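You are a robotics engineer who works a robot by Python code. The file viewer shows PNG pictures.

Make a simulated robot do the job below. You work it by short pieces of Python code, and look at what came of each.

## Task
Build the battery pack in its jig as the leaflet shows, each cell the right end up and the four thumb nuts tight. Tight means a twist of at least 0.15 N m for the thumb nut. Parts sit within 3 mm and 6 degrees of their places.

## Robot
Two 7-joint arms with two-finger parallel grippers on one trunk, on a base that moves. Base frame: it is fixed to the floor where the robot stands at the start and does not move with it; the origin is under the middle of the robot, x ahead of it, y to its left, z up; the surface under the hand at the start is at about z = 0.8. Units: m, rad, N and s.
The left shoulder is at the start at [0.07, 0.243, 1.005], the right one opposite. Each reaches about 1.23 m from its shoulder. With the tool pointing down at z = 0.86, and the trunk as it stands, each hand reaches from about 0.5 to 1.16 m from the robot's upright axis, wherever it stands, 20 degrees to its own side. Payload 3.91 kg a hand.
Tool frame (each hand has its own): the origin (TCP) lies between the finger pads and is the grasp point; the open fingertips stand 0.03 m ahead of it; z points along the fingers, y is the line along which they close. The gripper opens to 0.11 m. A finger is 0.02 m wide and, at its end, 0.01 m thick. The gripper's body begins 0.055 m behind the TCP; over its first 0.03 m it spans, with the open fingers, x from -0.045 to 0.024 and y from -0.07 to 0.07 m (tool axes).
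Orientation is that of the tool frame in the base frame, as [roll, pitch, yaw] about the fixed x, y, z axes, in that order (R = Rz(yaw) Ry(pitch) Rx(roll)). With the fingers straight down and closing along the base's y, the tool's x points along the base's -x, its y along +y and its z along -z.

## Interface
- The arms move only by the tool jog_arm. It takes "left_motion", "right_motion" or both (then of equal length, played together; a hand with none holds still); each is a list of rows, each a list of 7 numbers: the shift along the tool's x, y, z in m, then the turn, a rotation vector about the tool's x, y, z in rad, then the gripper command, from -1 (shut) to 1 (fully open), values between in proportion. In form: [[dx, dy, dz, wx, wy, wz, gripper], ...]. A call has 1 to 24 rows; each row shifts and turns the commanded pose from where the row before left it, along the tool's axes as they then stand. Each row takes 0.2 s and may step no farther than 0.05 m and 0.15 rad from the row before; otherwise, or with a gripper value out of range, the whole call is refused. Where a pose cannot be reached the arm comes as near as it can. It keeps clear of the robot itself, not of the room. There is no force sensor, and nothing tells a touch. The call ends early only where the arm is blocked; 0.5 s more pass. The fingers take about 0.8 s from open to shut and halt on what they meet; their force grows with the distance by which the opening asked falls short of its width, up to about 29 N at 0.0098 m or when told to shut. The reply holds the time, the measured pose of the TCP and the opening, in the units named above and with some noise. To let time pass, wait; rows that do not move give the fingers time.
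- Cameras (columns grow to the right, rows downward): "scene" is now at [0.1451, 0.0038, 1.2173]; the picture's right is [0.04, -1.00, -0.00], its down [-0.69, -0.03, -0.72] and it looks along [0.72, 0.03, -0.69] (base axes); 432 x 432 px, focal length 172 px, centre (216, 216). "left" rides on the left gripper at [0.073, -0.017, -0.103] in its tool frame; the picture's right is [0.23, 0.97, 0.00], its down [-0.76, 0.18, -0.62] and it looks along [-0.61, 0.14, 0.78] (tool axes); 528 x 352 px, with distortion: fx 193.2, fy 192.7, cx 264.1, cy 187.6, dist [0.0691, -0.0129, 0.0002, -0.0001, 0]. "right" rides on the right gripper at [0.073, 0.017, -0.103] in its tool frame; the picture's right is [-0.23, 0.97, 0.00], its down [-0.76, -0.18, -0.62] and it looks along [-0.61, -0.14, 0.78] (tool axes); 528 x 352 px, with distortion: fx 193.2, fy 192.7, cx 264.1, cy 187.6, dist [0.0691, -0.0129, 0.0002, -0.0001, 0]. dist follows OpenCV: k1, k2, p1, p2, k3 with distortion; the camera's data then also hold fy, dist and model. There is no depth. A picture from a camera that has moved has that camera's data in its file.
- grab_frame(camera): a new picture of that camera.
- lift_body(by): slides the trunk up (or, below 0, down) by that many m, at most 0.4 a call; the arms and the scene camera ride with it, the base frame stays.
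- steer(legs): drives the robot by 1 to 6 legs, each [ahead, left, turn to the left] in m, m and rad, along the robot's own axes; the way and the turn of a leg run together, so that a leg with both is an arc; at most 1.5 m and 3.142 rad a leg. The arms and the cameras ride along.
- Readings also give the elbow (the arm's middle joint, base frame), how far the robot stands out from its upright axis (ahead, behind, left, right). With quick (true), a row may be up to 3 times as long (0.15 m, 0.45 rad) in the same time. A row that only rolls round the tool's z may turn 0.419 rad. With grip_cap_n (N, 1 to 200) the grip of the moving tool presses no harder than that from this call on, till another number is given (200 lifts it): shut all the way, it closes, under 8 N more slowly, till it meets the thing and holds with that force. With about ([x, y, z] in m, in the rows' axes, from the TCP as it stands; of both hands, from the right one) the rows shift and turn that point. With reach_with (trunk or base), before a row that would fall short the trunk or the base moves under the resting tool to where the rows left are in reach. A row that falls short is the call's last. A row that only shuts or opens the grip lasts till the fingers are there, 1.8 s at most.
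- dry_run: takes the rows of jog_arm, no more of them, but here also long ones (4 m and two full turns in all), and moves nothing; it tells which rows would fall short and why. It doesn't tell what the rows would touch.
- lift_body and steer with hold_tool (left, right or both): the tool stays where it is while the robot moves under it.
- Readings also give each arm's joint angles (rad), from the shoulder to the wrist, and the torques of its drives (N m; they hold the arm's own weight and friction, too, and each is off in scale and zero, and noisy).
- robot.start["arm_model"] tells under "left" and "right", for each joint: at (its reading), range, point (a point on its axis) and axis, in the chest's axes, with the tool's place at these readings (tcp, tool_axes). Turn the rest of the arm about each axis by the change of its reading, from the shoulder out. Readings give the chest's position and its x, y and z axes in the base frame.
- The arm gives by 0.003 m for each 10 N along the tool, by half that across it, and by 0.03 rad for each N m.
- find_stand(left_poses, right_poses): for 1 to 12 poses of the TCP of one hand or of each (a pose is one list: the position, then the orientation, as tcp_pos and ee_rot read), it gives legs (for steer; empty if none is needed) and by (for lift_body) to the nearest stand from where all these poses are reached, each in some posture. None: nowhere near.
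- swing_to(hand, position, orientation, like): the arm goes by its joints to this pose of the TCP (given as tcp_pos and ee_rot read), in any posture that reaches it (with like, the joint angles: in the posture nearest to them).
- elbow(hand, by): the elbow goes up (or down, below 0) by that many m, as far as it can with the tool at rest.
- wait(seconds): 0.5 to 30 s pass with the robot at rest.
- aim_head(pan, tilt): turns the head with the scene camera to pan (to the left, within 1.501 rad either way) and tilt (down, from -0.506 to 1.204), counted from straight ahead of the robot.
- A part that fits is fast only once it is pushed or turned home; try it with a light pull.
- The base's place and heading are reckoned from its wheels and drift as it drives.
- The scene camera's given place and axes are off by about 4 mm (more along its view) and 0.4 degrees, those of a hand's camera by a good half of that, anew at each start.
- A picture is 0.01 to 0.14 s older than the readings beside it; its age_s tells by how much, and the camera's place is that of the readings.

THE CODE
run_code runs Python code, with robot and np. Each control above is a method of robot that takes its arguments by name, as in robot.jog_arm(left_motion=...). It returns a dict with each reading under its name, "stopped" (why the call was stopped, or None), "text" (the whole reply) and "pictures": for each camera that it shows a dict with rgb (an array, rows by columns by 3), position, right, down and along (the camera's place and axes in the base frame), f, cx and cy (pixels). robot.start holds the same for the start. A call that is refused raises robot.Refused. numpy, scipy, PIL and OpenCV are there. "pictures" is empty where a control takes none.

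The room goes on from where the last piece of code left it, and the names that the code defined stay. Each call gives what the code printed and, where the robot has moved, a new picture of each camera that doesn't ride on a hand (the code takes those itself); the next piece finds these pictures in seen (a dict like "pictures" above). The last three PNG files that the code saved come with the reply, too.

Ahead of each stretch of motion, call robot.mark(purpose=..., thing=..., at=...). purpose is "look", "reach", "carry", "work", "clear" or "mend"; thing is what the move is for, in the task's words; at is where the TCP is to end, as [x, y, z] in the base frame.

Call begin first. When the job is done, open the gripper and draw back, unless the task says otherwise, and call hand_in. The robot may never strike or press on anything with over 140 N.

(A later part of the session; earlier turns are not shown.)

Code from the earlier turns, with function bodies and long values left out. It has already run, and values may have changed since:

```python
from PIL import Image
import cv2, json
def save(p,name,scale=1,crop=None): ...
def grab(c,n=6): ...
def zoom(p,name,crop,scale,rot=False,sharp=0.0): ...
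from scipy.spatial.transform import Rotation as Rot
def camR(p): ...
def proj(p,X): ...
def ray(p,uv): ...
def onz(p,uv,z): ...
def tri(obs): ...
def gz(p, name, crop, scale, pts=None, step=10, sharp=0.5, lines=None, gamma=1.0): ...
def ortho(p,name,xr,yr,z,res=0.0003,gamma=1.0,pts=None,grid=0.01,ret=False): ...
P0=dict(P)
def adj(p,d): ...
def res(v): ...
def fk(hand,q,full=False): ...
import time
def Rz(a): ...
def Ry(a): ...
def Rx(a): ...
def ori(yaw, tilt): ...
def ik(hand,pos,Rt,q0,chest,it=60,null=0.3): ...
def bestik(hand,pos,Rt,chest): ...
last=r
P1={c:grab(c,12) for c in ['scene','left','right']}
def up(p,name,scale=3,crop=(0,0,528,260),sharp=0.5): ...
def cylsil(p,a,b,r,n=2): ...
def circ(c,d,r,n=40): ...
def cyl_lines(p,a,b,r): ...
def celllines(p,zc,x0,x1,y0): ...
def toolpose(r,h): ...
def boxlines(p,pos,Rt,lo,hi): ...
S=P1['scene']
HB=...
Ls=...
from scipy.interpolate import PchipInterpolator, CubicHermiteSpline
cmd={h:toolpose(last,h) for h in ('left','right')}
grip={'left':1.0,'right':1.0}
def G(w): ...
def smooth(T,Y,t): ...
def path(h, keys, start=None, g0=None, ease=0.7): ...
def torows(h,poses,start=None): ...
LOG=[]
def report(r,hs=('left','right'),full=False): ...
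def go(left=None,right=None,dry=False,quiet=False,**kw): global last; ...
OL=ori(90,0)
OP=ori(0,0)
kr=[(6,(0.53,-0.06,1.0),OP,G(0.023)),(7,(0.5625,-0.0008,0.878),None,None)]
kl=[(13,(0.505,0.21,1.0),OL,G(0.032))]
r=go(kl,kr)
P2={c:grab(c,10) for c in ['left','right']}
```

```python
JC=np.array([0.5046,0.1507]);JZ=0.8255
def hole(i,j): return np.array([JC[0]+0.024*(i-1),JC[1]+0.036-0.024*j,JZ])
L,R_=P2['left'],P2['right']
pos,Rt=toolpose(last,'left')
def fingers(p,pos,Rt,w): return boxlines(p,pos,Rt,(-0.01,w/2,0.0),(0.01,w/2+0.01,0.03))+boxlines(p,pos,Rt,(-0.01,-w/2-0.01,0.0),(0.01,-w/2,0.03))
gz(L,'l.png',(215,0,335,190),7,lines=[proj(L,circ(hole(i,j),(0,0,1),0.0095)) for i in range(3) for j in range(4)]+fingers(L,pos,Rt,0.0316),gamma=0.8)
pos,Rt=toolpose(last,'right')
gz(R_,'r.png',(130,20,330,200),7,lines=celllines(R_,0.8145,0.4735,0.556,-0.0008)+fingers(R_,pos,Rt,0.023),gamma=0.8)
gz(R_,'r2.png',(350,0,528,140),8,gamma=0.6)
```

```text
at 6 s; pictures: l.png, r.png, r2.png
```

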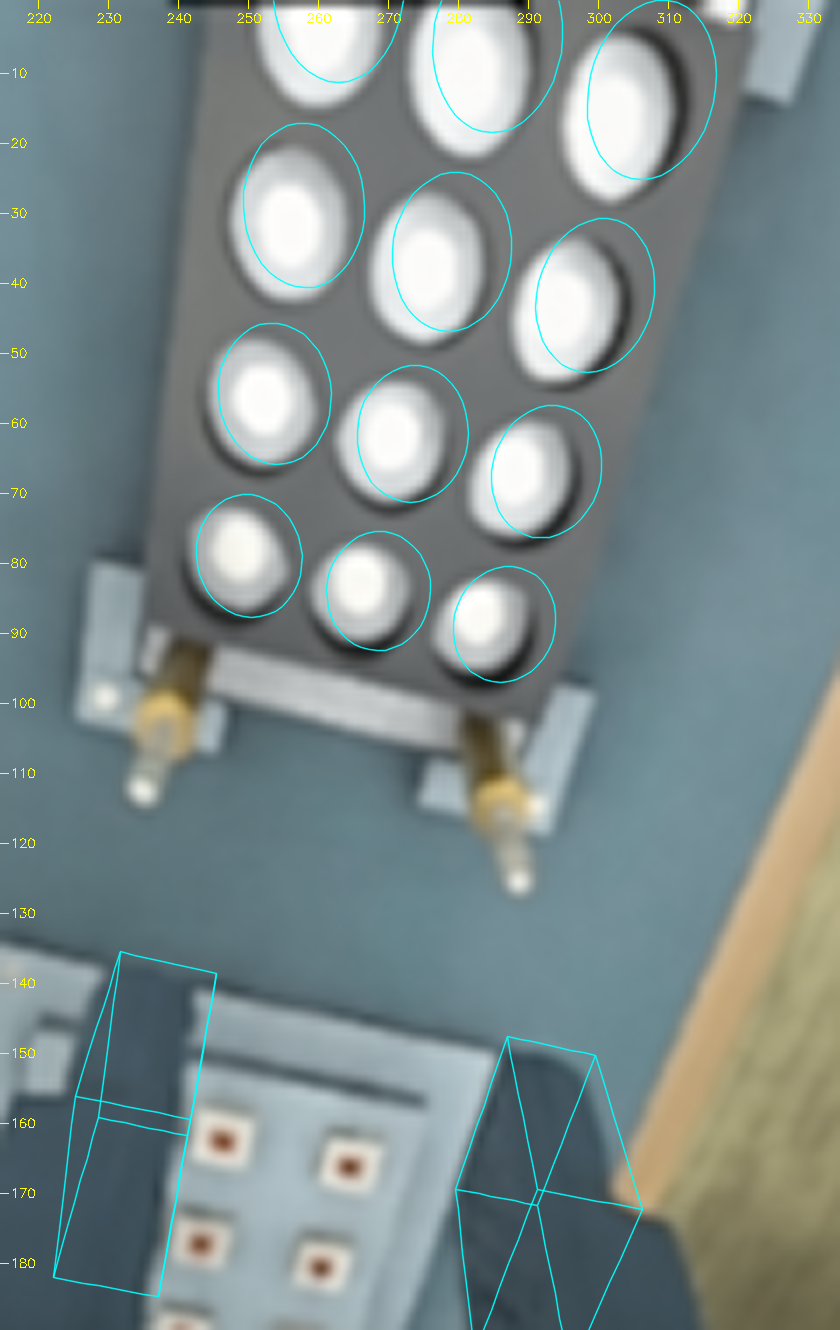

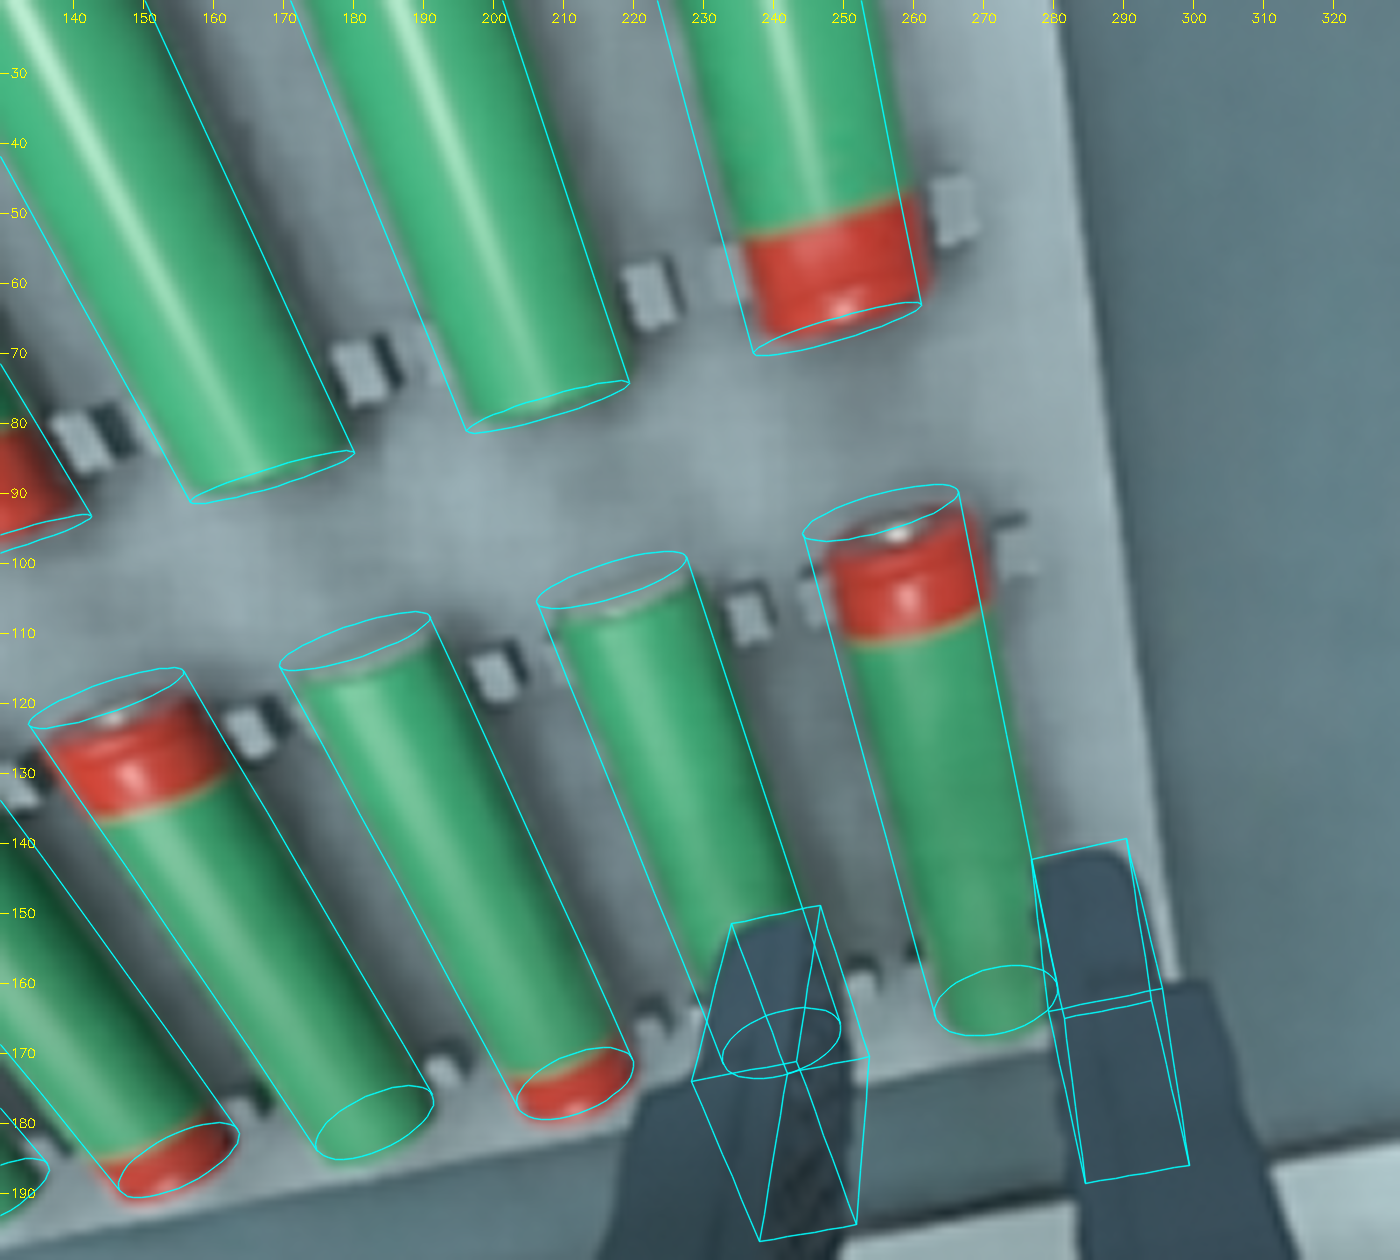

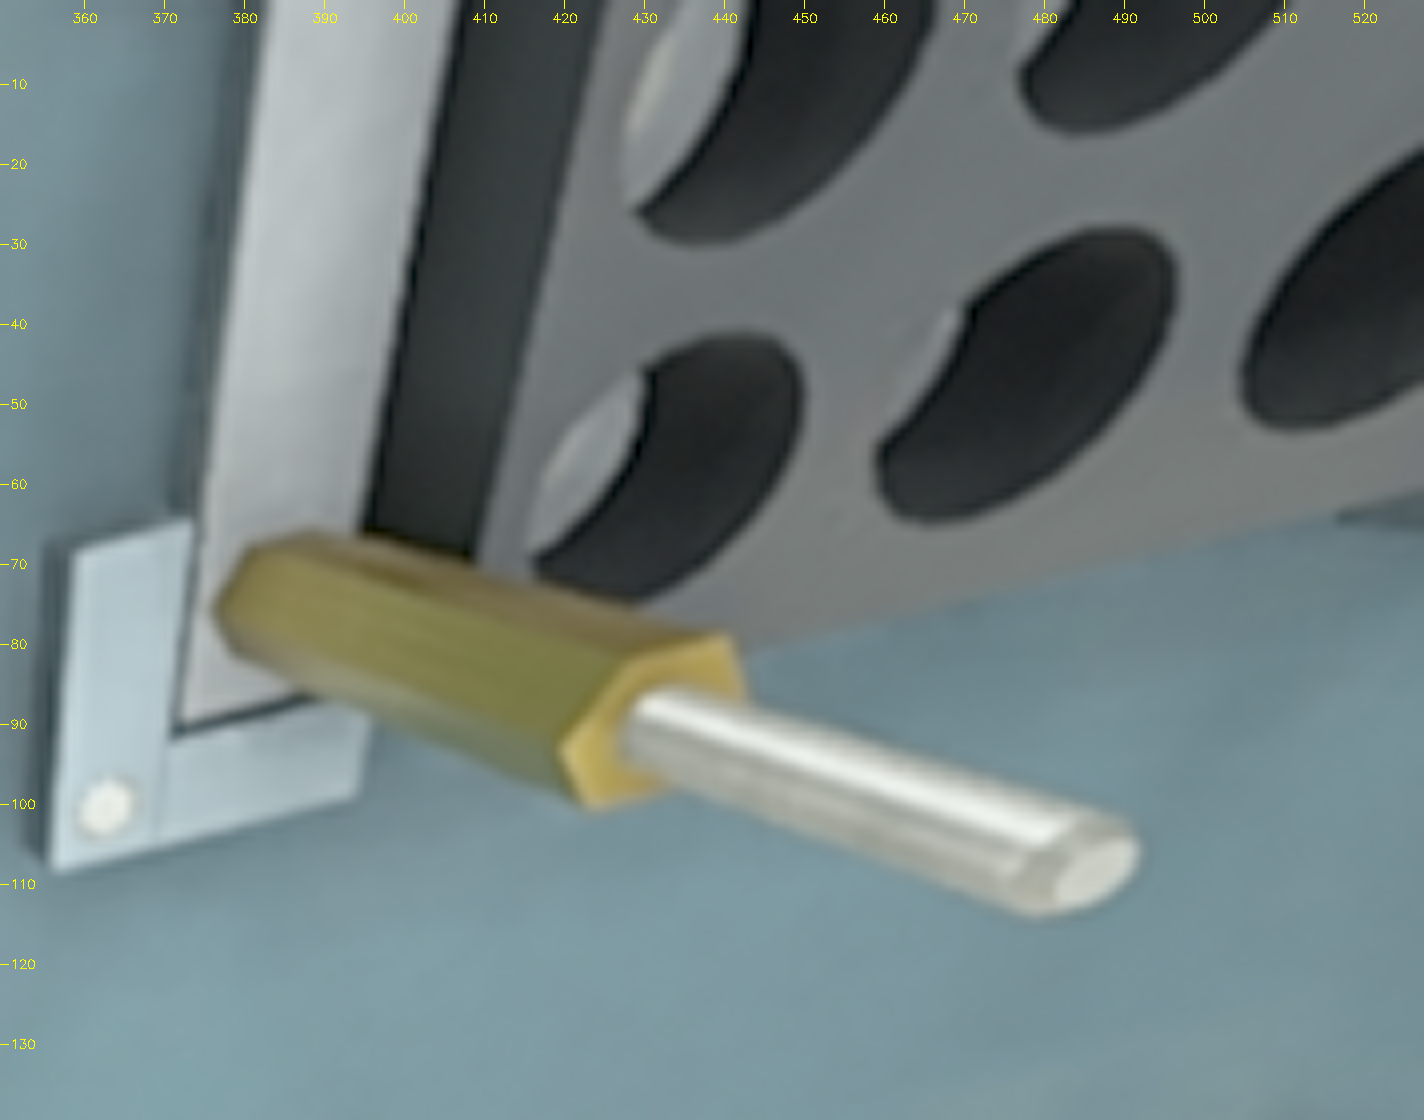

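```python
from scipy.ndimage import map_coordinates, gaussian_filter1d
LUM=np.array([0.3,0.5,0.2]); GRN=np.array([-0.8,1.0,-0.2]); RED=np.array([1.0,-0.7,-0.3])
def unit(v): v=np.asarray(v,float); return v/np.linalg.norm(v,axis=-1,keepdims=True)
def hit_cyl(o,X,a,b,r,eps=0.0004):
    # does the segment o->X pass through cylinder a-b ?
    a=np.asarray(a,float);b=np.asarray(b,float);Lc=np.linalg.norm(b-a);d=(b-a)/Lc
    V=X-o;n=np.linalg.norm(V,axis=1);V=V/n[:,None];w=o-a
    Vd=V@d;wd=w@d;Vp=V-Vd[:,None]*d;wp=w-wd*d
    A=(Vp**2).sum(1)+1e-12;B=Vp@wp;C=wp@wp-r*r;D=B*B-A*C;s=np.sqrt(np.maximum(D,0))
    t0=(-B-s)/A;t1=(-B+s)/A;Vd=np.where(np.abs(Vd)<1e-9,1e-9,Vd)
    u0=(0-wd)/Vd;u1=(Lc-wd)/Vd
    lo=np.maximum(np.maximum(t0,np.minimum(u0,u1)),0);hi=np.minimum(np.minimum(t1,np.maximum(u0,u1)),n-eps)
    return (D>0)&(lo<hi)
def hit_box(o,X,pos,Rt,lo,hi,eps=0.0004):
    oo=Rt.T@(o-pos);V=(X-o)@Rt;n=np.linalg.norm(V,axis=1);V=V/n[:,None];V=np.where(np.abs(V)<1e-9,1e-9,V)
    a=(np.array(lo)-oo)/V;b=(np.array(hi)-oo)/V
    return np.maximum(np.minimum(a,b).max(1),0)<np.minimum(np.maximum(a,b).min(1),n-eps)
CAMT={}
for h in ('left','right'):
    acc=[]
    for PP,rr in ((P2,last),):
        pos,Rt=toolpose(rr,h); CAMT[h]=(Rt.T@(PP[h]['position']-pos),Rt.T@camR(PP[h]))
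    print(h,CAMT[h][0],CAMT[h][1].T.ravel())
def cam2tool(p,h):
    c,M=CAMT[h]; Rt=camR(p)@M.T; return p['position']-Rt@c,Rt
def tool2cam(p,h,pos,Rt):
    c,M=CAMT[h]; q=dict(p); q['position']=pos+Rt@c; A=Rt@M; q['right'],q['down'],q['along']=A[:,0],A[:,1],A[:,2]; return q
def hand_occ(p,h,w,X,m=0.002):
    pos,Rt=cam2tool(p,h);o=p['position'];hid=np.zeros(len(X),bool)
    for s in (1,-1):
        for (y0,y1,z0,z1,xw) in ((w/2-m*0.5,w/2+0.01+m,0,0.03+m,0.01+m),(w/2-m*0.5,w/2+0.017+m,-0.06,0.002+m,0.012+m)):
            hid|=hit_box(o,X,pos,Rt,(-xw,min(s*y0,s*y1),z0),(xw,max(s*y0,s*y1),z1))
    hid|=hit_box(o,X,pos,Rt,(-0.045,-0.072,-0.09),(0.026,0.072,-0.052))
    return hid
def measure(img,uv,n,ch,pol,rng):
    # ch: N x 3 channel weights; pol +1: signal rises along n, 0: either
    s=np.arange(-rng-1.5,rng+1.51,0.25); t=np.stack([-n[:,1],n[:,0]],1); prof=0
    for k in (-0.6,0,0.6):
        Q=uv[:,None,:]+s[None,:,None]*n[:,None,:]+k*t[:,None,:]
        v=cv2.remap(img,Q[...,0].astype(np.float32),Q[...,1].astype(np.float32),cv2.INTER_CUBIC,borderMode=cv2.BORDER_REPLICATE)
        prof=prof+(v*ch[:,None,:]).sum(2)/3
    g=gaussian_filter1d(prof,1.6,axis=1,order=1,mode='nearest')*4
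    g=np.where(pol[:,None]==0,np.abs(g),g*pol[:,None])
    ok=np.abs(s)<=rng; gg=np.where(ok,g*np.exp(-0.5*(s/(1.3*rng))**2),-1e9)
    pk=np.zeros_like(g,bool);pk[:,1:-1]=(g[:,1:-1]>=g[:,:-2])&(g[:,1:-1]>g[:,2:])
    gg=np.where(pk,gg,-1e9); i=np.clip(gg.argmax(1),1,len(s)-2);r=np.arange(len(i))
    a,b,c=g[r,i-1],g[r,i],g[r,i+1]; d=s[i]+0.25*0.5*(a-c)/np.minimum(a-2*b+c,-1e-6)
    return d,np.where(gg[r,i]>0,b,0)
class E:  # edge set: X points, T tangents, O a direction towards the side where the signal is high
    def __init__(s,X,T,O,ch,pol=1,vis=None,tag='',w=1.0):
        s.X=np.asarray(X,float);N=len(s.X);s.T=np.broadcast_to(T,(N,3));s.O=np.broadcast_to(O,(N,3));s.ch=np.broadcast_to(ch,(N,3));s.pol=np.broadcast_to(pol,(N,)).astype(float)
        s.vis=np.ones(N,bool) if vis is None else vis; s.tag=tag; s.w=w
def efit(model,th0,sig,rngs=(4,2.5,1.5,1.2,1.2),minc=4,mu=None,verbose=True):
    # model(th,full) -> list of (cam, [E])
    th=np.array(th0,float);sig=np.array(sig,float);mu=th.copy() if mu is None else np.array(mu,float)
    for rng in rngs:
        M=[]
        for p,es in model(th,True):
            cat=lambda k:np.concatenate([getattr(e,k) for e in es])
            X=cat('X');uv=proj(p,X);t=unit(proj(p,X+1e-4*cat('T'))-uv+1e-12);n=np.stack([-t[:,1],t[:,0]],1)
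            n*=np.where(((proj(p,X+1e-4*cat('O'))-uv)*n).sum(1)>=0,1,-1)[:,None]
            H,W=p['rgb'].shape[:2]
            ok=cat('vis')&(uv[:,0]>3)&(uv[:,0]<W-4)&(uv[:,1]>4)&(uv[:,1]<H-4)&((X-p['position'])@np.asarray(p['along'])>0.02)
            uv=np.where(ok[:,None],uv,50)
            d,c=measure(np.asarray(p['rgb'],np.float32),uv,n,cat('ch'),cat('pol'),rng)
            ok&=c>minc; w=np.minimum(1,c/15)*np.concatenate([np.full(len(e.X),e.w) for e in es])
            M.append((ok,uv+d[:,None]*n,n,w,np.concatenate([[e.tag]*len(e.X) for e in es])))
        def raw(t):
            return [((proj(p,np.concatenate([e.X for e in es])[m[0]])-m[1][m[0]])*m[2][m[0]]).sum(1) for (p,es),m in zip(model(t,False),M)]
        W_=np.concatenate([m[3][m[0]] for m in M]); sc=max(0.25,rng*0.25)
        r0=np.concatenate(raw(th)); J=np.stack([(np.concatenate(raw(th+np.eye(len(th))[k]*sig[k]*0.01))-r0)/0.01 for k in range(len(th))],1)
        dx=np.zeros(len(th))
        for it in range(8):
            r=r0+J@dx; ww=W_**2/(1+(r/(1.5*sc))**2)/0.6**2
            A=J.T@(J*ww[:,None])+np.eye(len(th)); dx=-np.linalg.solve(A,J.T@(ww*r0)+(th-mu)/sig)
        th=th+dx*sig
    r=np.concatenate(raw(th)); tags=np.concatenate([m[4][m[0]] for m in M]); sd=np.sqrt(np.diag(np.linalg.inv(A)))*sig
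    if verbose: print('  fit n',len(r),'mad %.2f'%np.median(np.abs(r)),{str(t):(int((tags==t).sum()),round(float(np.median(r[tags==t])),2),round(float(np.median(np.abs(r[tags==t]))),2)) for t in np.unique(tags)})
    return th,sd,M
def drawfit(name,p,es,m,crop,scale,gamma=0.8):
    gz(p,name,crop,scale,gamma=gamma); a=np.array(Image.open(name))
    T=lambda q:(int(round(((q[0]-crop[0]+0.5)*scale-0.5))),int(round(((q[1]-crop[1]+0.5)*scale-0.5))))
    uv=proj(p,np.concatenate([e.X for e in es]))
    for q,o,mq in zip(uv,m[0],m[1]):
        if o: cv2.line(a,T(q),T(mq),(255,0,255),1); cv2.circle(a,T(q),1,(0,255,255),-1)
    Image.fromarray(a).save(name)
def basis(d):
    d=unit(d);u=unit(np.cross(d,[0.31,0.52,0.8]));return d,u,np.cross(d,u)
def ring(c,d,r,n):
    d,u,w=basis(d);t=(np.arange(n)*2*np.pi/n)[:,None];O=np.cos(t)*u+np.sin(t)*w
    return np.asarray(c)+r*O,np.cross(d,O),O
def seg(a,b,n,m=0.08):
    a=np.asarray(a,float);b=np.asarray(b,float);return a+(b-a)*np.linspace(m,1-m,n)[:,None],unit(b-a)
CELL=dict(r=0.009,L=0.065,band=0.0095,cham=0.0008)
def cell_edges(p,c,d,C=None,ns=14,nr=24):
    # c centre, d unit axis towards the red end
    C=C or CELL;r=C['r'];Lc=C['L'];c=np.asarray(c,float);d=unit(d);es=[];o=p['position']
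    g0=c-d*(Lc/2-0.003);g1=c+d*(Lc/2-C['band']-0.002)
    for S_ in cylsil(p,g0,g1,r,ns): es.append(E(S_,d,unit(g0-S_[0]),GRN,tag='side'))
    X,T,O=ring(c+d*(Lc/2-C['band']),d,r,nr); face=(unit(o-X)*O).sum(1)>0.2
    es.append(E(X,T,d,RED,vis=face,tag='band'))
    X,T,O=ring(c-d*(Lc/2),d,r-C['cham'],nr); es.append(E(X,T,d,GRN,vis=(unit(o-X)*O).sum(1)>0.2,tag='minus'))
    X,T,O=ring(c+d*(Lc/2-C['cham']),d,r-C['cham'],nr); seen_=(o-X[0])@d>0
    f=(unit(o-X)*O).sum(1)
    es.append(E(X,T,(-O if seen_ else -d),RED,vis=(f<-0.15) if seen_ else (f>0.2),tag='plus'))
    return es
TRAY={(0,0):1,(0,1):-1,(0,2):-1,(0,3):1,(0,4):1,(0,5):1,(1,0):-1,(1,1):1,(1,2):1,(1,3):-1,(1,4):1,(1,5):-1} # +1: red end far
TZ=0.8145
def traypos(k): return np.array([0.4735+0.0825*k[0],-0.0008-0.032*k[1],TZ])
keysT=list(TRAY)
def m_tray(th,full):
    out=[];C=dict(CELL,r=th[18],L=th[19],band=th[20])
    for n,(p0,h,w) in enumerate(((P2['right'],'right',0.023),(P1['right'],'right',0.11),(P1['left'],'left',0.11))):
        p=adj(p0,th[6*n:6*n+6]);es=[]
        for i,k in enumerate(keysT):
            c=traypos(k)+[th[21+2*i],th[22+2*i],0]
            for e in cell_edges(p,c,(TRAY[k],0,0),C):
                if full: e.vis=e.vis&~hand_occ(p,h,w,e.X)&(e.X[:,2]>0.8075)
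                es.append(e)
        out.append((p,es))
    return out
t0=time.time()
th0=np.array([-0.0015,-0.0017,0,0,0,0]+[0]*12+[0.009,0.065,0.0095]+[0]*24)
th,sd,M=efit(m_tray,th0,([0.003]*3+[0.004]*3)*3+[0.0005,0.0001,0.001]+[0.001,0.0003]*12,rngs=(2.5,2,1.5,1.2,1.2))
print(time.time()-t0); print(th[:18].reshape(3,6)*1000,sd[:6]*1000); print(th[18:21]*1000); print(th[21:].reshape(2,6,2)*1000)
p,es=m_tray(th,True)[0]; drawfit('r.png',p,es,M[0],(60,0,300,200),6)
```

```text
left [ 0.0713 -0.0161 -0.1031] [ 0.2272  0.9738  0.0006 -0.7631  0.1784 -0.6211 -0.605   0.1407  0.7837]
right [ 0.0732  0.0169 -0.1018] [-0.2288  0.9735  0.0011 -0.7603 -0.178  -0.6247 -0.608  -0.1437  0.7808]
  fit n 1461 mad 0.15 {'band': (270, 0.03, 0.17), 'minus': (259, -0.06, 0.13), 'plus': (198, -0.07, 0.19), 'side': (734, -0.01, 0.13)}
8.417340755462646
[[-1.     -2.0343 -3.0175  3.4973 -3.1617  2.4751]
 [ 0.2792 -0.1725 -0.6004 -0.5653 -1.5944  2.6281]
 [-0.0627 -0.0842  1.2092  2.4846  2.5883  3.8299]] [0.4839 0.3571 0.4491 2.2212 2.0222 1.4706]
[ 8.2596 64.8052  9.7054]
[[[-0.3966  0.2276]
  [-1.0468  0.1441]
  [-1.0245  0.0839]
  [-0.5213  0.0354]
  [-0.4864 -0.0445]
  [-0.4428 -0.1947]]

 [[ 0.2463  0.1255]
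  [ 0.8364  0.0831]
  [ 0.8355 -0.0057]
  [ 0.4056 -0.053 ]
  [ 0.9676 -0.0856]
  [ 0.5468 -0.3104]]]
at 6 s; pictures: r.png
```

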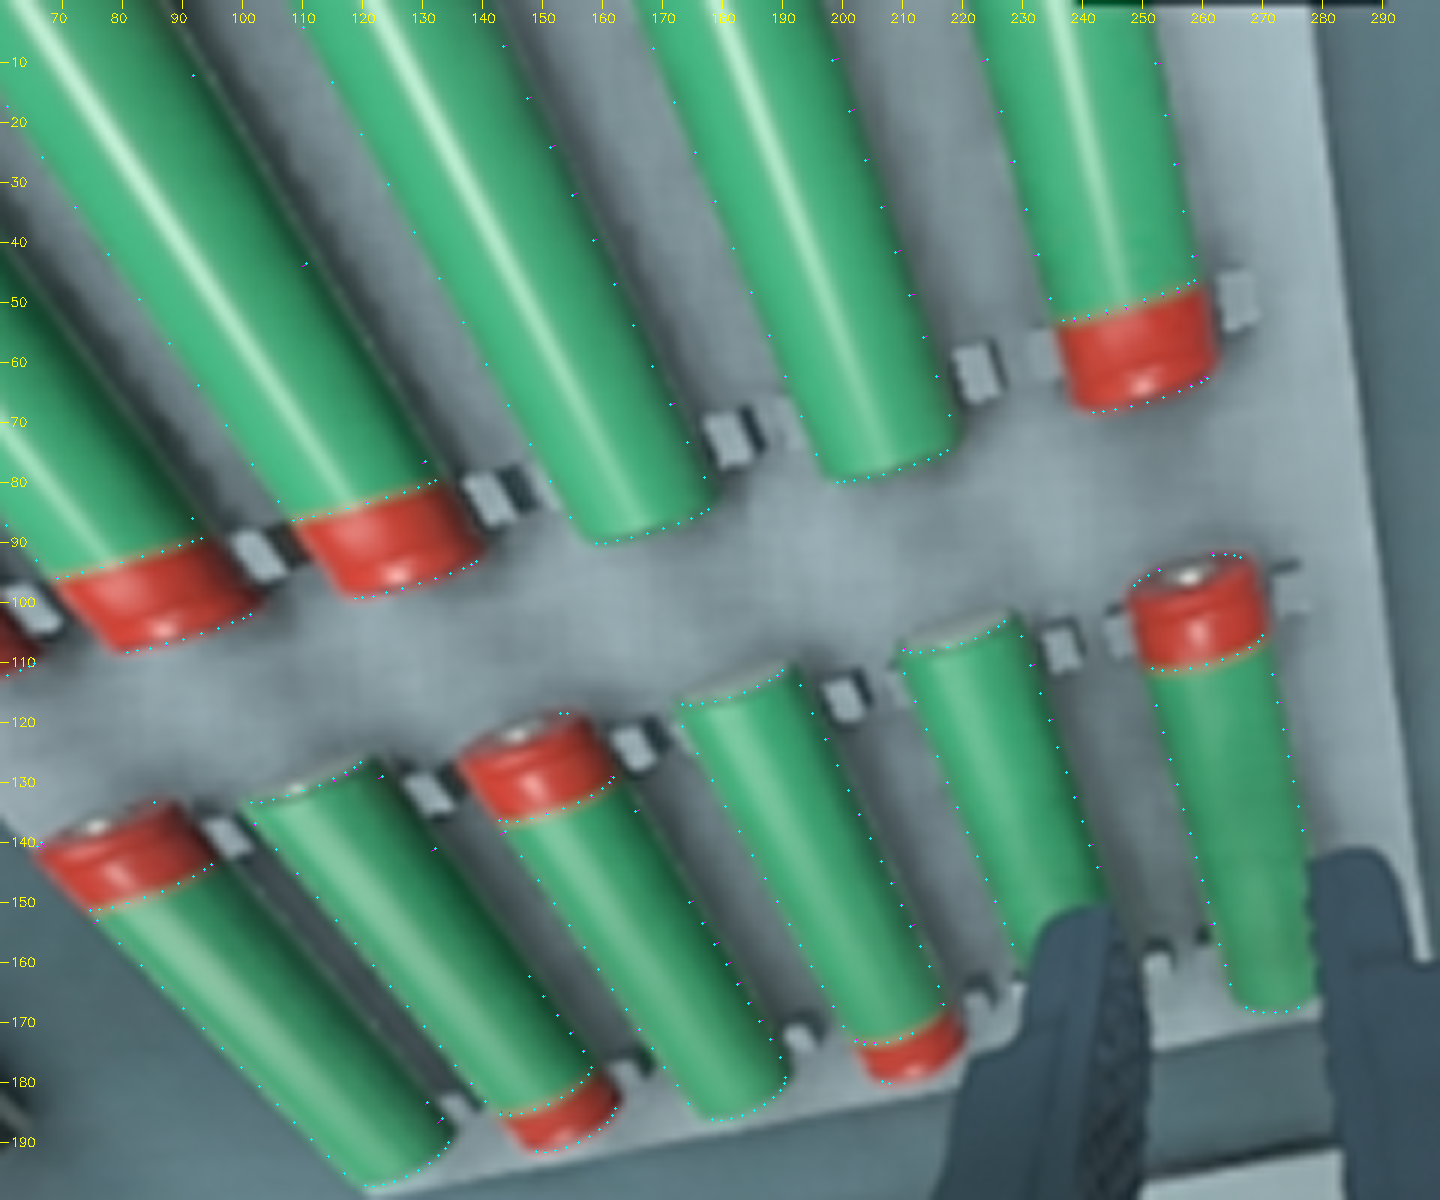

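```python
print(last['pictures'].keys())
im=P2['right']['rgb']
np.set_printoptions(linewidth=220)
for v,u0,u1 in ((30,224,262),(130,246,280)):
    print(np.arange(u0,u1)); print(np.round(im[v,u0:u1].T).astype(int))
im=P2['left']['rgb']
for v,u0,u1 in ((44,283,310),):
    print(np.arange(u0,u1)); print(np.round(im[v,u0:u1].T).astype(int))
im=P2['right']['rgb']
print(np.round(im[30,283-8:283+8].T).astype(int))
import scipy; print(scipy.__version__)
try:
    import numba; print('numba')
except Exception as e: print(e)
import os; print(os.cpu_count())
```

```text
dict_keys([])
[224 225 226 227 228 229 230 231 232 233 234 235 236 237 238 239 240 241 242 243 244 245 246 247 248 249 250 251 252 253 254 255 256 257 258 259 260 261]
[[106 105 103  99  84  59  43  39  40  44  47  51  54  57  62  70  86 108 123 118  95  74  61  54  49  47  45  44  42  41  41  42  49  67  88  97 101 103]
 [128 126 126 128 127 121 125 135 144 152 158 164 166 168 169 171 178 192 201 197 182 170 164 161 158 155 153 150 146 140 133 122 111 110 117 120 121 124]
 [133 132 130 126 113  93  84  87  92  98 103 108 110 112 114 119 129 146 158 153 136 120 112 107 104 101 100  98  95  92  87  82  83  96 114 124 127 131]]
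[246 247 248 249 250 251 252 253 254 255 256 257 258 259 260 261 262 263 264 265 266 267 268 269 270 271 272 273 274 275 276 277 278 279]
[[ 76  78  80  81  81  81  81  79  74  60  45  40  40  42  44  48  50  50  49  46  44  43  42  42  42  42  42  42  43  50  60  70  80  87]
 [ 94  97  99 100 100 100 100 102 105 106 109 118 126 132 136 140 141 140 139 136 134 133 132 131 130 128 126 120 110 102  97  95 100 106]
 [ 97 100 103 104 105 104 104 102  98  87  77  76  80  84  87  91  92  92  91  89  87  85  84  84  83  82  81  78  74  76  83  92 104 112]]
[283 284 285 286 287 288 289 290 291 292 293 294 295 296 297 298 299 300 301 302 303 304 305 306 307 308 309]
[[ 81  91  98  98 111 158 214 239 248 250 250 250 250 250 250 246 226 205 187 151  87  49  72  90  94  94  93]
 [ 83  92  99 100 113 160 216 241 248 250 250 250 250 250 250 246 228 208 190 154  89  51  74  92  96  96  98]
 [ 83  92 100 101 113 160 215 239 246 247 247 247 248 247 247 244 227 208 191 155  89  50  73  91  96  96  98]]
[[138 139 139 139 141 141 124  76  57  60  63  64  65  67  69  70]
 [163 165 164 165 166 166 148  98  78  82  85  86  88  91  94  95]
 [171 172 172 173 174 173 154 104  85  90  92  94  96  99 101 103]]
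1.16.1
No module named 'numba'
2
at 6 s; pictures: none, as the robot has not moved
```

```python
GRN=np.array([-1.0,0.3,0.0]); RED2=np.array([0.3,-1.0,0.0])
def cell_edges(p,c,d,C=None,ns=14,nr=24):
    C=C or CELL;r=C['r'];Lc=C['L'];c=np.asarray(c,float);d=unit(d);es=[];o=p['position']
    g0=c-d*(Lc/2-0.003);g1=c+d*(Lc/2-C['band']-0.002)
    for S_ in cylsil(p,g0,g1,r,ns): es.append(E(S_,d,unit(g0-S_[0]),GRN,tag='side'))
    g0=c+d*(Lc/2-0.0035);g1=c+d*(Lc/2-C['band']+0.002)
    for S_ in cylsil(p,g0,g1,r,3): es.append(E(S_,d,unit(g0-S_[0]),RED2,tag='rside'))
    X,T,O=ring(c+d*(Lc/2-C['band']),d,r,nr); face=(unit(o-X)*O).sum(1)>0.2
    es.append(E(X,T,d,RED,vis=face,tag='band'))
    X,T,O=ring(c-d*(Lc/2),d,r-C['cham'],nr); es.append(E(X,T,d,GRN,vis=(unit(o-X)*O).sum(1)>0.2,tag='minus'))
    X,T,O=ring(c+d*(Lc/2-C['cham']),d,r-C['cham'],nr); seen_=(o-X[0])@d>0
    f=(unit(o-X)*O).sum(1)
    es.append(E(X,T,(-O if seen_ else -d),RED2,vis=(f<-0.15) if seen_ else (f>0.2),tag='plus'))
    return es
for h,s in (('left',1),('right',-1)):
    CAMT[h]=(np.array([0.073,-0.017*s,-0.103]),camR(dict(right=[0.228*s,0.9737,0],down=[-0.7617,0.1783*s,-0.623],along=[-0.6066,0.142*s,0.7822])))
JIG=dict(rh=0.0095,depth=0.017,hx=0.039,hy=0.049,zb=0.0345,zs=0.070,rs=0.002)
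POST=[(sx*0.03,sy*0.055) for sx in (-1,1) for sy in (1,-1)]
def jig_edges(p,J=None,filled=(),full=True,extra=None,nr=28):
    J=J or JIG;o=p['position'];es=[];Z=np.array([0,0,1.])
    for i in range(3):
        for j in range(4):
            if (i,j) in filled: continue
            c=hole(i,j);X,T,O=ring(c,Z,J['rh'],nr);Xf=X-Z*J['depth']
            if full:
                def inside(X):
                    q=X+(o-X)*((c[2]-X[:,2])/(o[2]-X[:,2]))[:,None]; return J['rh']-np.linalg.norm((q-c)[:,:2],axis=1)
                px=np.linalg.norm(o-c)/193
                q=X+(X-o)*(J['depth']/(o[2]-c[2])); out=np.linalg.norm((q-c)[:,:2],axis=1)-J['rh']
                wall=out>2.2*px; fl=out<-1.5*px
                es.append(E(X,T,O,LUM,pol=np.where(wall,1,-1),vis=wall|fl,tag='rim'))
                es.append(E(Xf,T,-O,LUM,vis=inside(Xf)>2.5*px,tag='floor',w=0.4))
            else: es+=[E(X,T,O,LUM),E(Xf,T,O,LUM)]
    C=np.array([JC[0],JC[1],JZ])
    for sx,sy in POST:
        a=C+[sx,sy,J['zb']+0.004];b=C+[sx,sy,J['zs']-0.004]
        for S_ in cylsil(p,a,b,J['rs'],8): es.append(E(S_,Z,unit(a-S_[0]),np.array([1.,0,-0.3]),tag='stud',vis=np.full(8,np.linalg.norm(proj(p,a)-proj(p,b))>8),w=0.7))
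    for s in (1,-1):
        X,T=seg(C+[s*J['hx'],-J['hy'],0],C+[s*J['hx'],J['hy'],0],16); es.append(E(X,T,(1,0,0),np.array([1.,0,-1]),pol=0,tag='hx',vis=np.full(16,(o[0]-X[0,0])*s<0),w=0.5))
        X,T=seg(C+[-J['hx'],s*J['hy'],0],C+[J['hx'],s*J['hy'],0],14,0.2); es.append(E(X,T,(0,1,0),LUM,pol=0,tag='hy',w=0.5))
    if full:
        X=np.concatenate([e.X for e in es]);hid=np.zeros(len(X),bool);notstud=np.concatenate([[e.tag!='stud']*len(e.X) for e in es])
        for sx,sy in POST: hid|=(hit_cyl(o,X,C+[sx,sy,-0.02],C+[sx,sy,J['zb']+0.001],0.0075)|hit_cyl(o,X,C+[sx,sy,0],C+[sx,sy,J['zs']+0.002],0.004))&notstud
        for k in filled: hid|=hit_cyl(o,X,hole(*k),hole(*k)+[0,0,0.05],0.0108)
        if extra: hid|=extra(X)
        n=0
        for e in es: e.vis=e.vis&~hid[n:n+len(e.X)]; n+=len(e.X)
    return es
VIEWS=[(P2['right'],'right',0.023),(P1['right'],'right',0.11),(P1['left'],'left',0.11),(P2['left'],'left',0.032)]
JK=['rh','depth','hx','hy','zb','zs','rs']
def m_all(th,full):
    out=[];C=dict(CELL,r=th[24],L=th[25],band=th[26]);J=dict(zip(JK,th[27:34]))
    for n,(p0,h,w) in enumerate(VIEWS):
        p=adj(p0,th[6*n:6*n+6]);es=jig_edges(p,J,full=full,extra=lambda X:hand_occ(p,h,w,X))
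        if n<3:
          for i,k in enumerate(keysT):
            c=traypos(k)+Rot.from_rotvec([0,0,th[37]]).apply(traypos(k)-traypos((0,0)))-(traypos(k)-traypos((0,0)))+th[34:37]+[th[38+2*i],th[39+2*i],0]
            for e in cell_edges(p,c,(TRAY[k],TRAY[k]*th[37],0),C):
                if full: e.vis=e.vis&~hand_occ(p,h,w,e.X)&(e.X[:,2]>0.8075)
                es.append(e)
        out.append((p,es))
    return out
t0=time.time()
th0=np.concatenate([th[:18],[-0.0035,-0.0012,0,0,0,0],[0.009,0.065,0.0097],[JIG[k] for k in JK],np.zeros(4),np.zeros(24)])
mu=th0.copy();mu[:24]=0
tha,sd,M=efit(m_all,th0,([0.003]*3+[0.005]*3)*4+[0.0005,0.001,0.001]+[0.0005,0.002,0.001,0.001,0.0001,0.0001,0.0005]+[0.002]*3+[0.005]+[0.001,0.0002]*12,rngs=(2.5,2,1.5,1.2,1.2),mu=mu)
print(time.time()-t0); print(tha[:24].reshape(4,6)*1000); print('cell',tha[24:27]*1000,'jig',tha[27:34]*1000,'tray',tha[34:38]*1000); print(tha[38:].reshape(2,6,2)*1000)
mm=m_all(tha,True)
drawfit('r.png',*mm[0],M[0],(200,0,528,170),5);drawfit('l.png',*mm[3],M[3],(215,0,335,135),9)
for n in (0,3): pos,Rt=cam2tool(mm[n][0],VIEWS[n][1]); print(pos,1000*(pos-cmd[VIEWS[n][1]][0]),1000*Rot.from_matrix(Rt@cmd[VIEWS[n][1]][1].T).as_rotvec())
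```

```text
fit n 2290 mad 0.17 {'band': (262, 0.01, 0.17), 'floor': (42, 0.05, 0.09), 'hx': (64, 0.02, 0.19), 'hy': (68, -0.11, 0.18), 'minus': (249, -0.0, 0.16), 'plus': (217, -0.06, 0.18), 'rim': (453, 0.01, 0.09), 'rside': (138, -0.02, 0.23), 'side': (722, 0.04, 0.27), 'stud': (75, 0.03, 0.14)}
23.728686094284058
[[-1.1255 -1.6278 -2.7739  2.7743 -1.5224  1.1927]
 [ 0.4777 -0.9058 -2.0215  3.3796 -1.5316  3.0466]
 [ 0.3628 -1.4812  0.4863  3.8176  2.9602  2.9947]
 [-2.2645 -2.4076  0.3756 -1.225   1.2131  1.101 ]]
cell [ 8.82   64.5972  9.5767] jig [ 9.1738 16.3823 39.5809 48.5753 34.5    70.      2.3812] tray [-0.3006  0.4536 -0.8125 -1.3795]
[[[-0.3307  0.0467]
  [-0.7176  0.0262]
  [-0.6774 -0.0481]
  [-0.5487 -0.0731]
  [-0.5189  0.135 ]
  [-0.5485  0.0022]]

 [[ 0.3601  0.0466]
  [ 0.5927  0.0039]
  [ 0.6129 -0.0425]
  [ 0.4396  0.01  ]
  [ 0.738  -0.0251]
  [ 0.5235 -0.0773]]]
[ 0.5605 -0.0036  0.8762] [-2.0062 -2.8467 -1.7572] [ 3.8257 -2.4666  3.9267]
[0.5022 0.2072 1.0023] [-2.8145 -2.7577  2.2875] [-3.3762 -2.505   0.1156]
at 6 s; pictures: r.png, l.png
```

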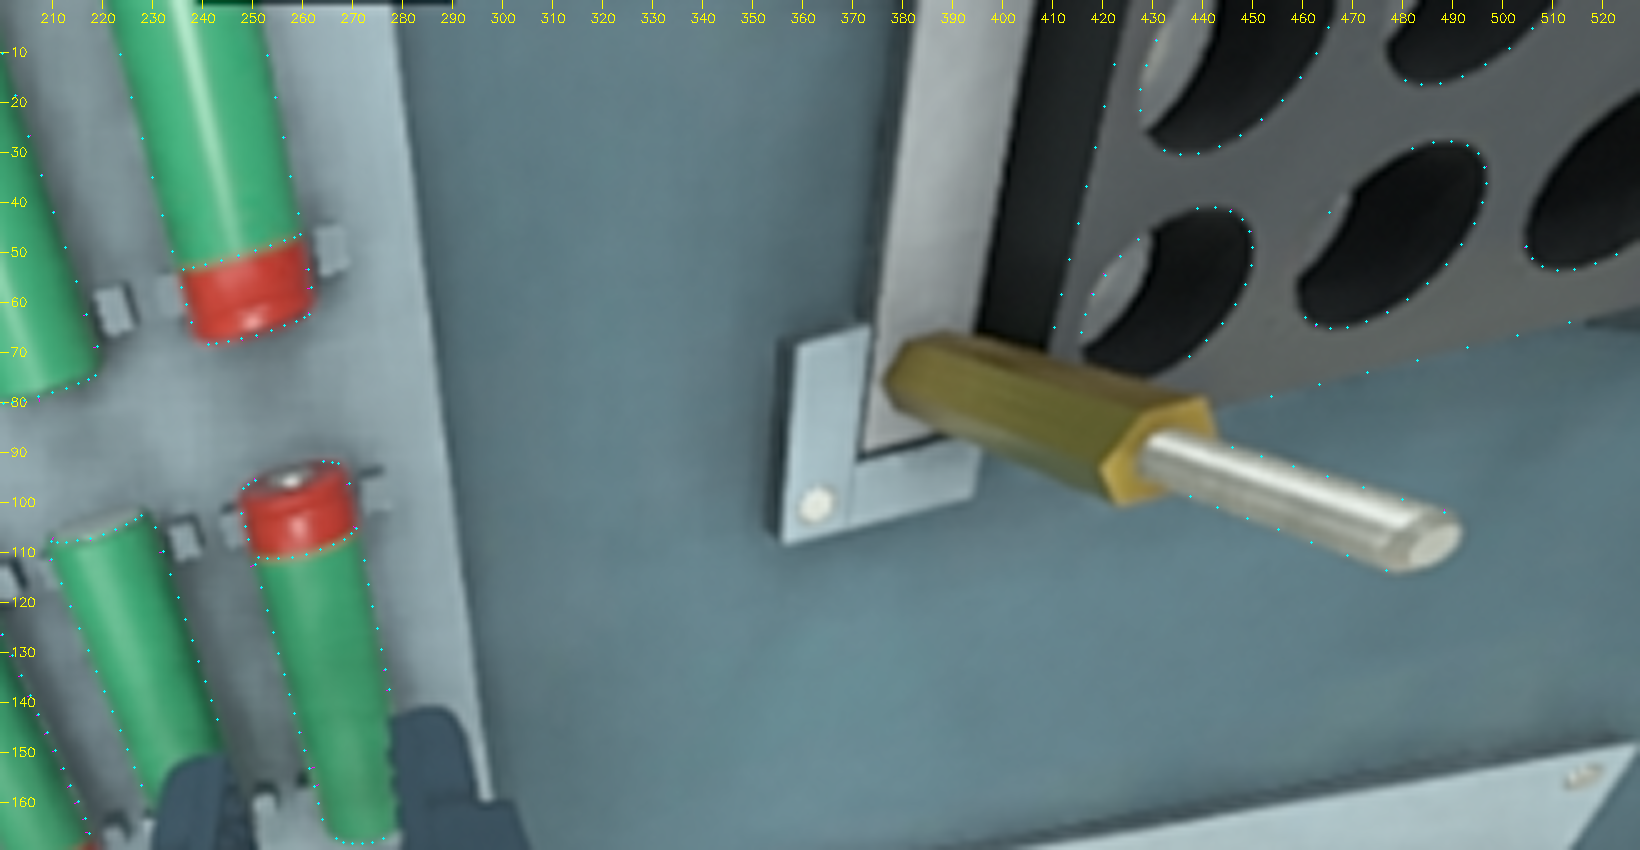

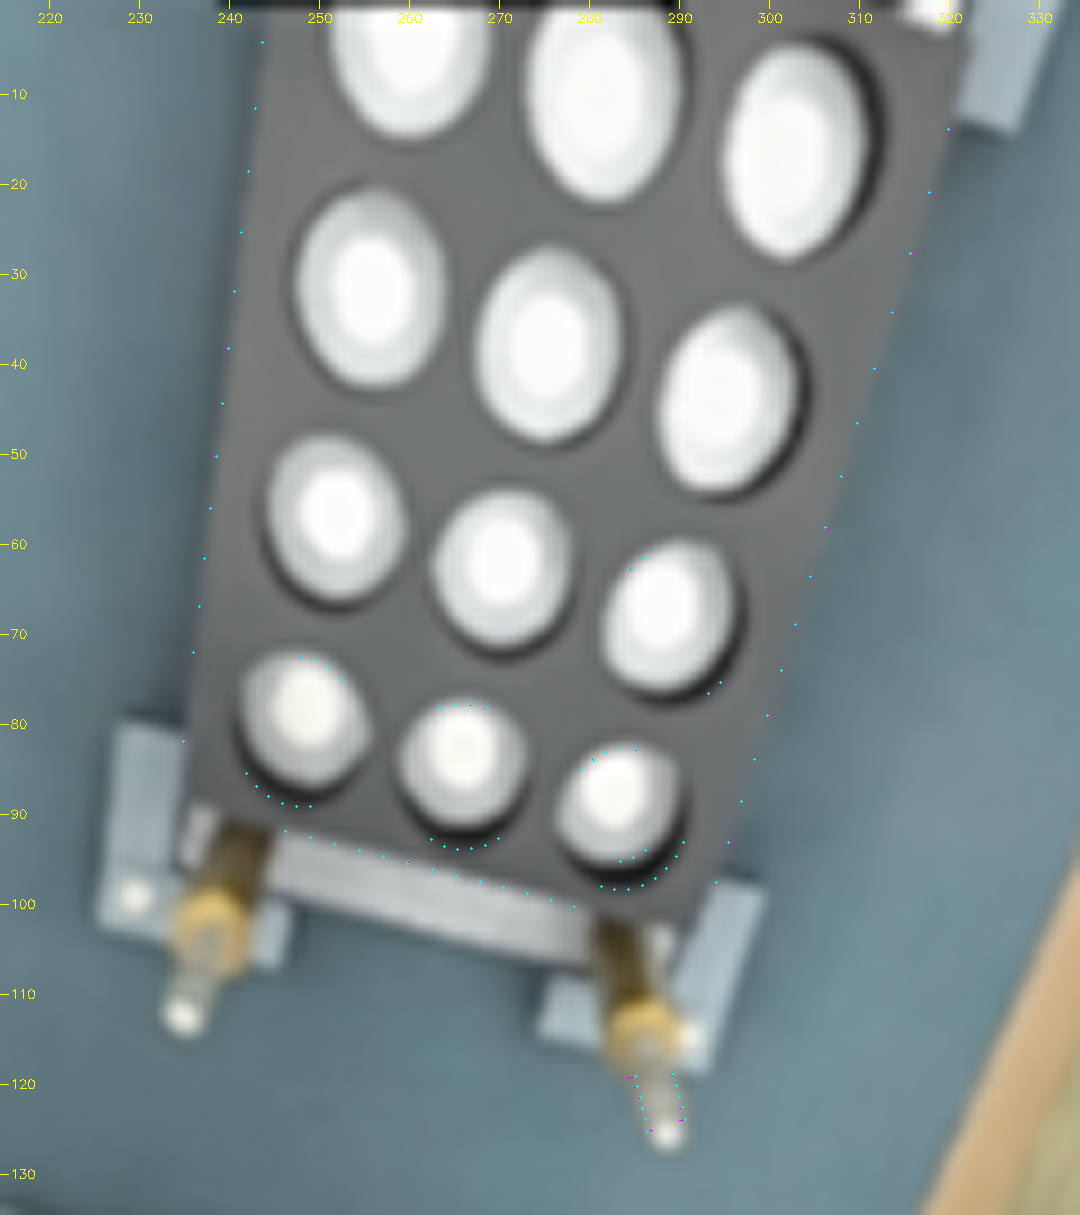

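```python
JIG.update(rh=0.0092,depth=0.0163,hx=0.0396,hy=0.0486,rs=0.0024); CELL.update(r=0.00885,L=0.0647,band=0.0096)
def incam(p,h):
    return tool2cam(p,h,np.zeros(3),np.eye(3))
for h in ('left','right'):
    a=incam(P1[h],h); b=incam(P2[h],h); c=incam(P0[h],h)
    I=np.eye(3);z=np.zeros(3)
    cr=[(150,115,215,215),(330,115,395,215)]
    ims=[]
    for q,w,crs in ((c,0.1099,cr),(b,0.0316 if h=='left' else 0.023,[(215,115,315,215)])):
        for k in crs:
            gz(q,'t.png',k,7,gamma=0.55,lines=fingers(q,z,I,w)); ims.append(np.array(Image.open('t.png')))
    Image.fromarray(np.hstack(ims)).save(h[0]+'.png')
```

```text
at 6 s; pictures: l.png, t.png, r.png
```

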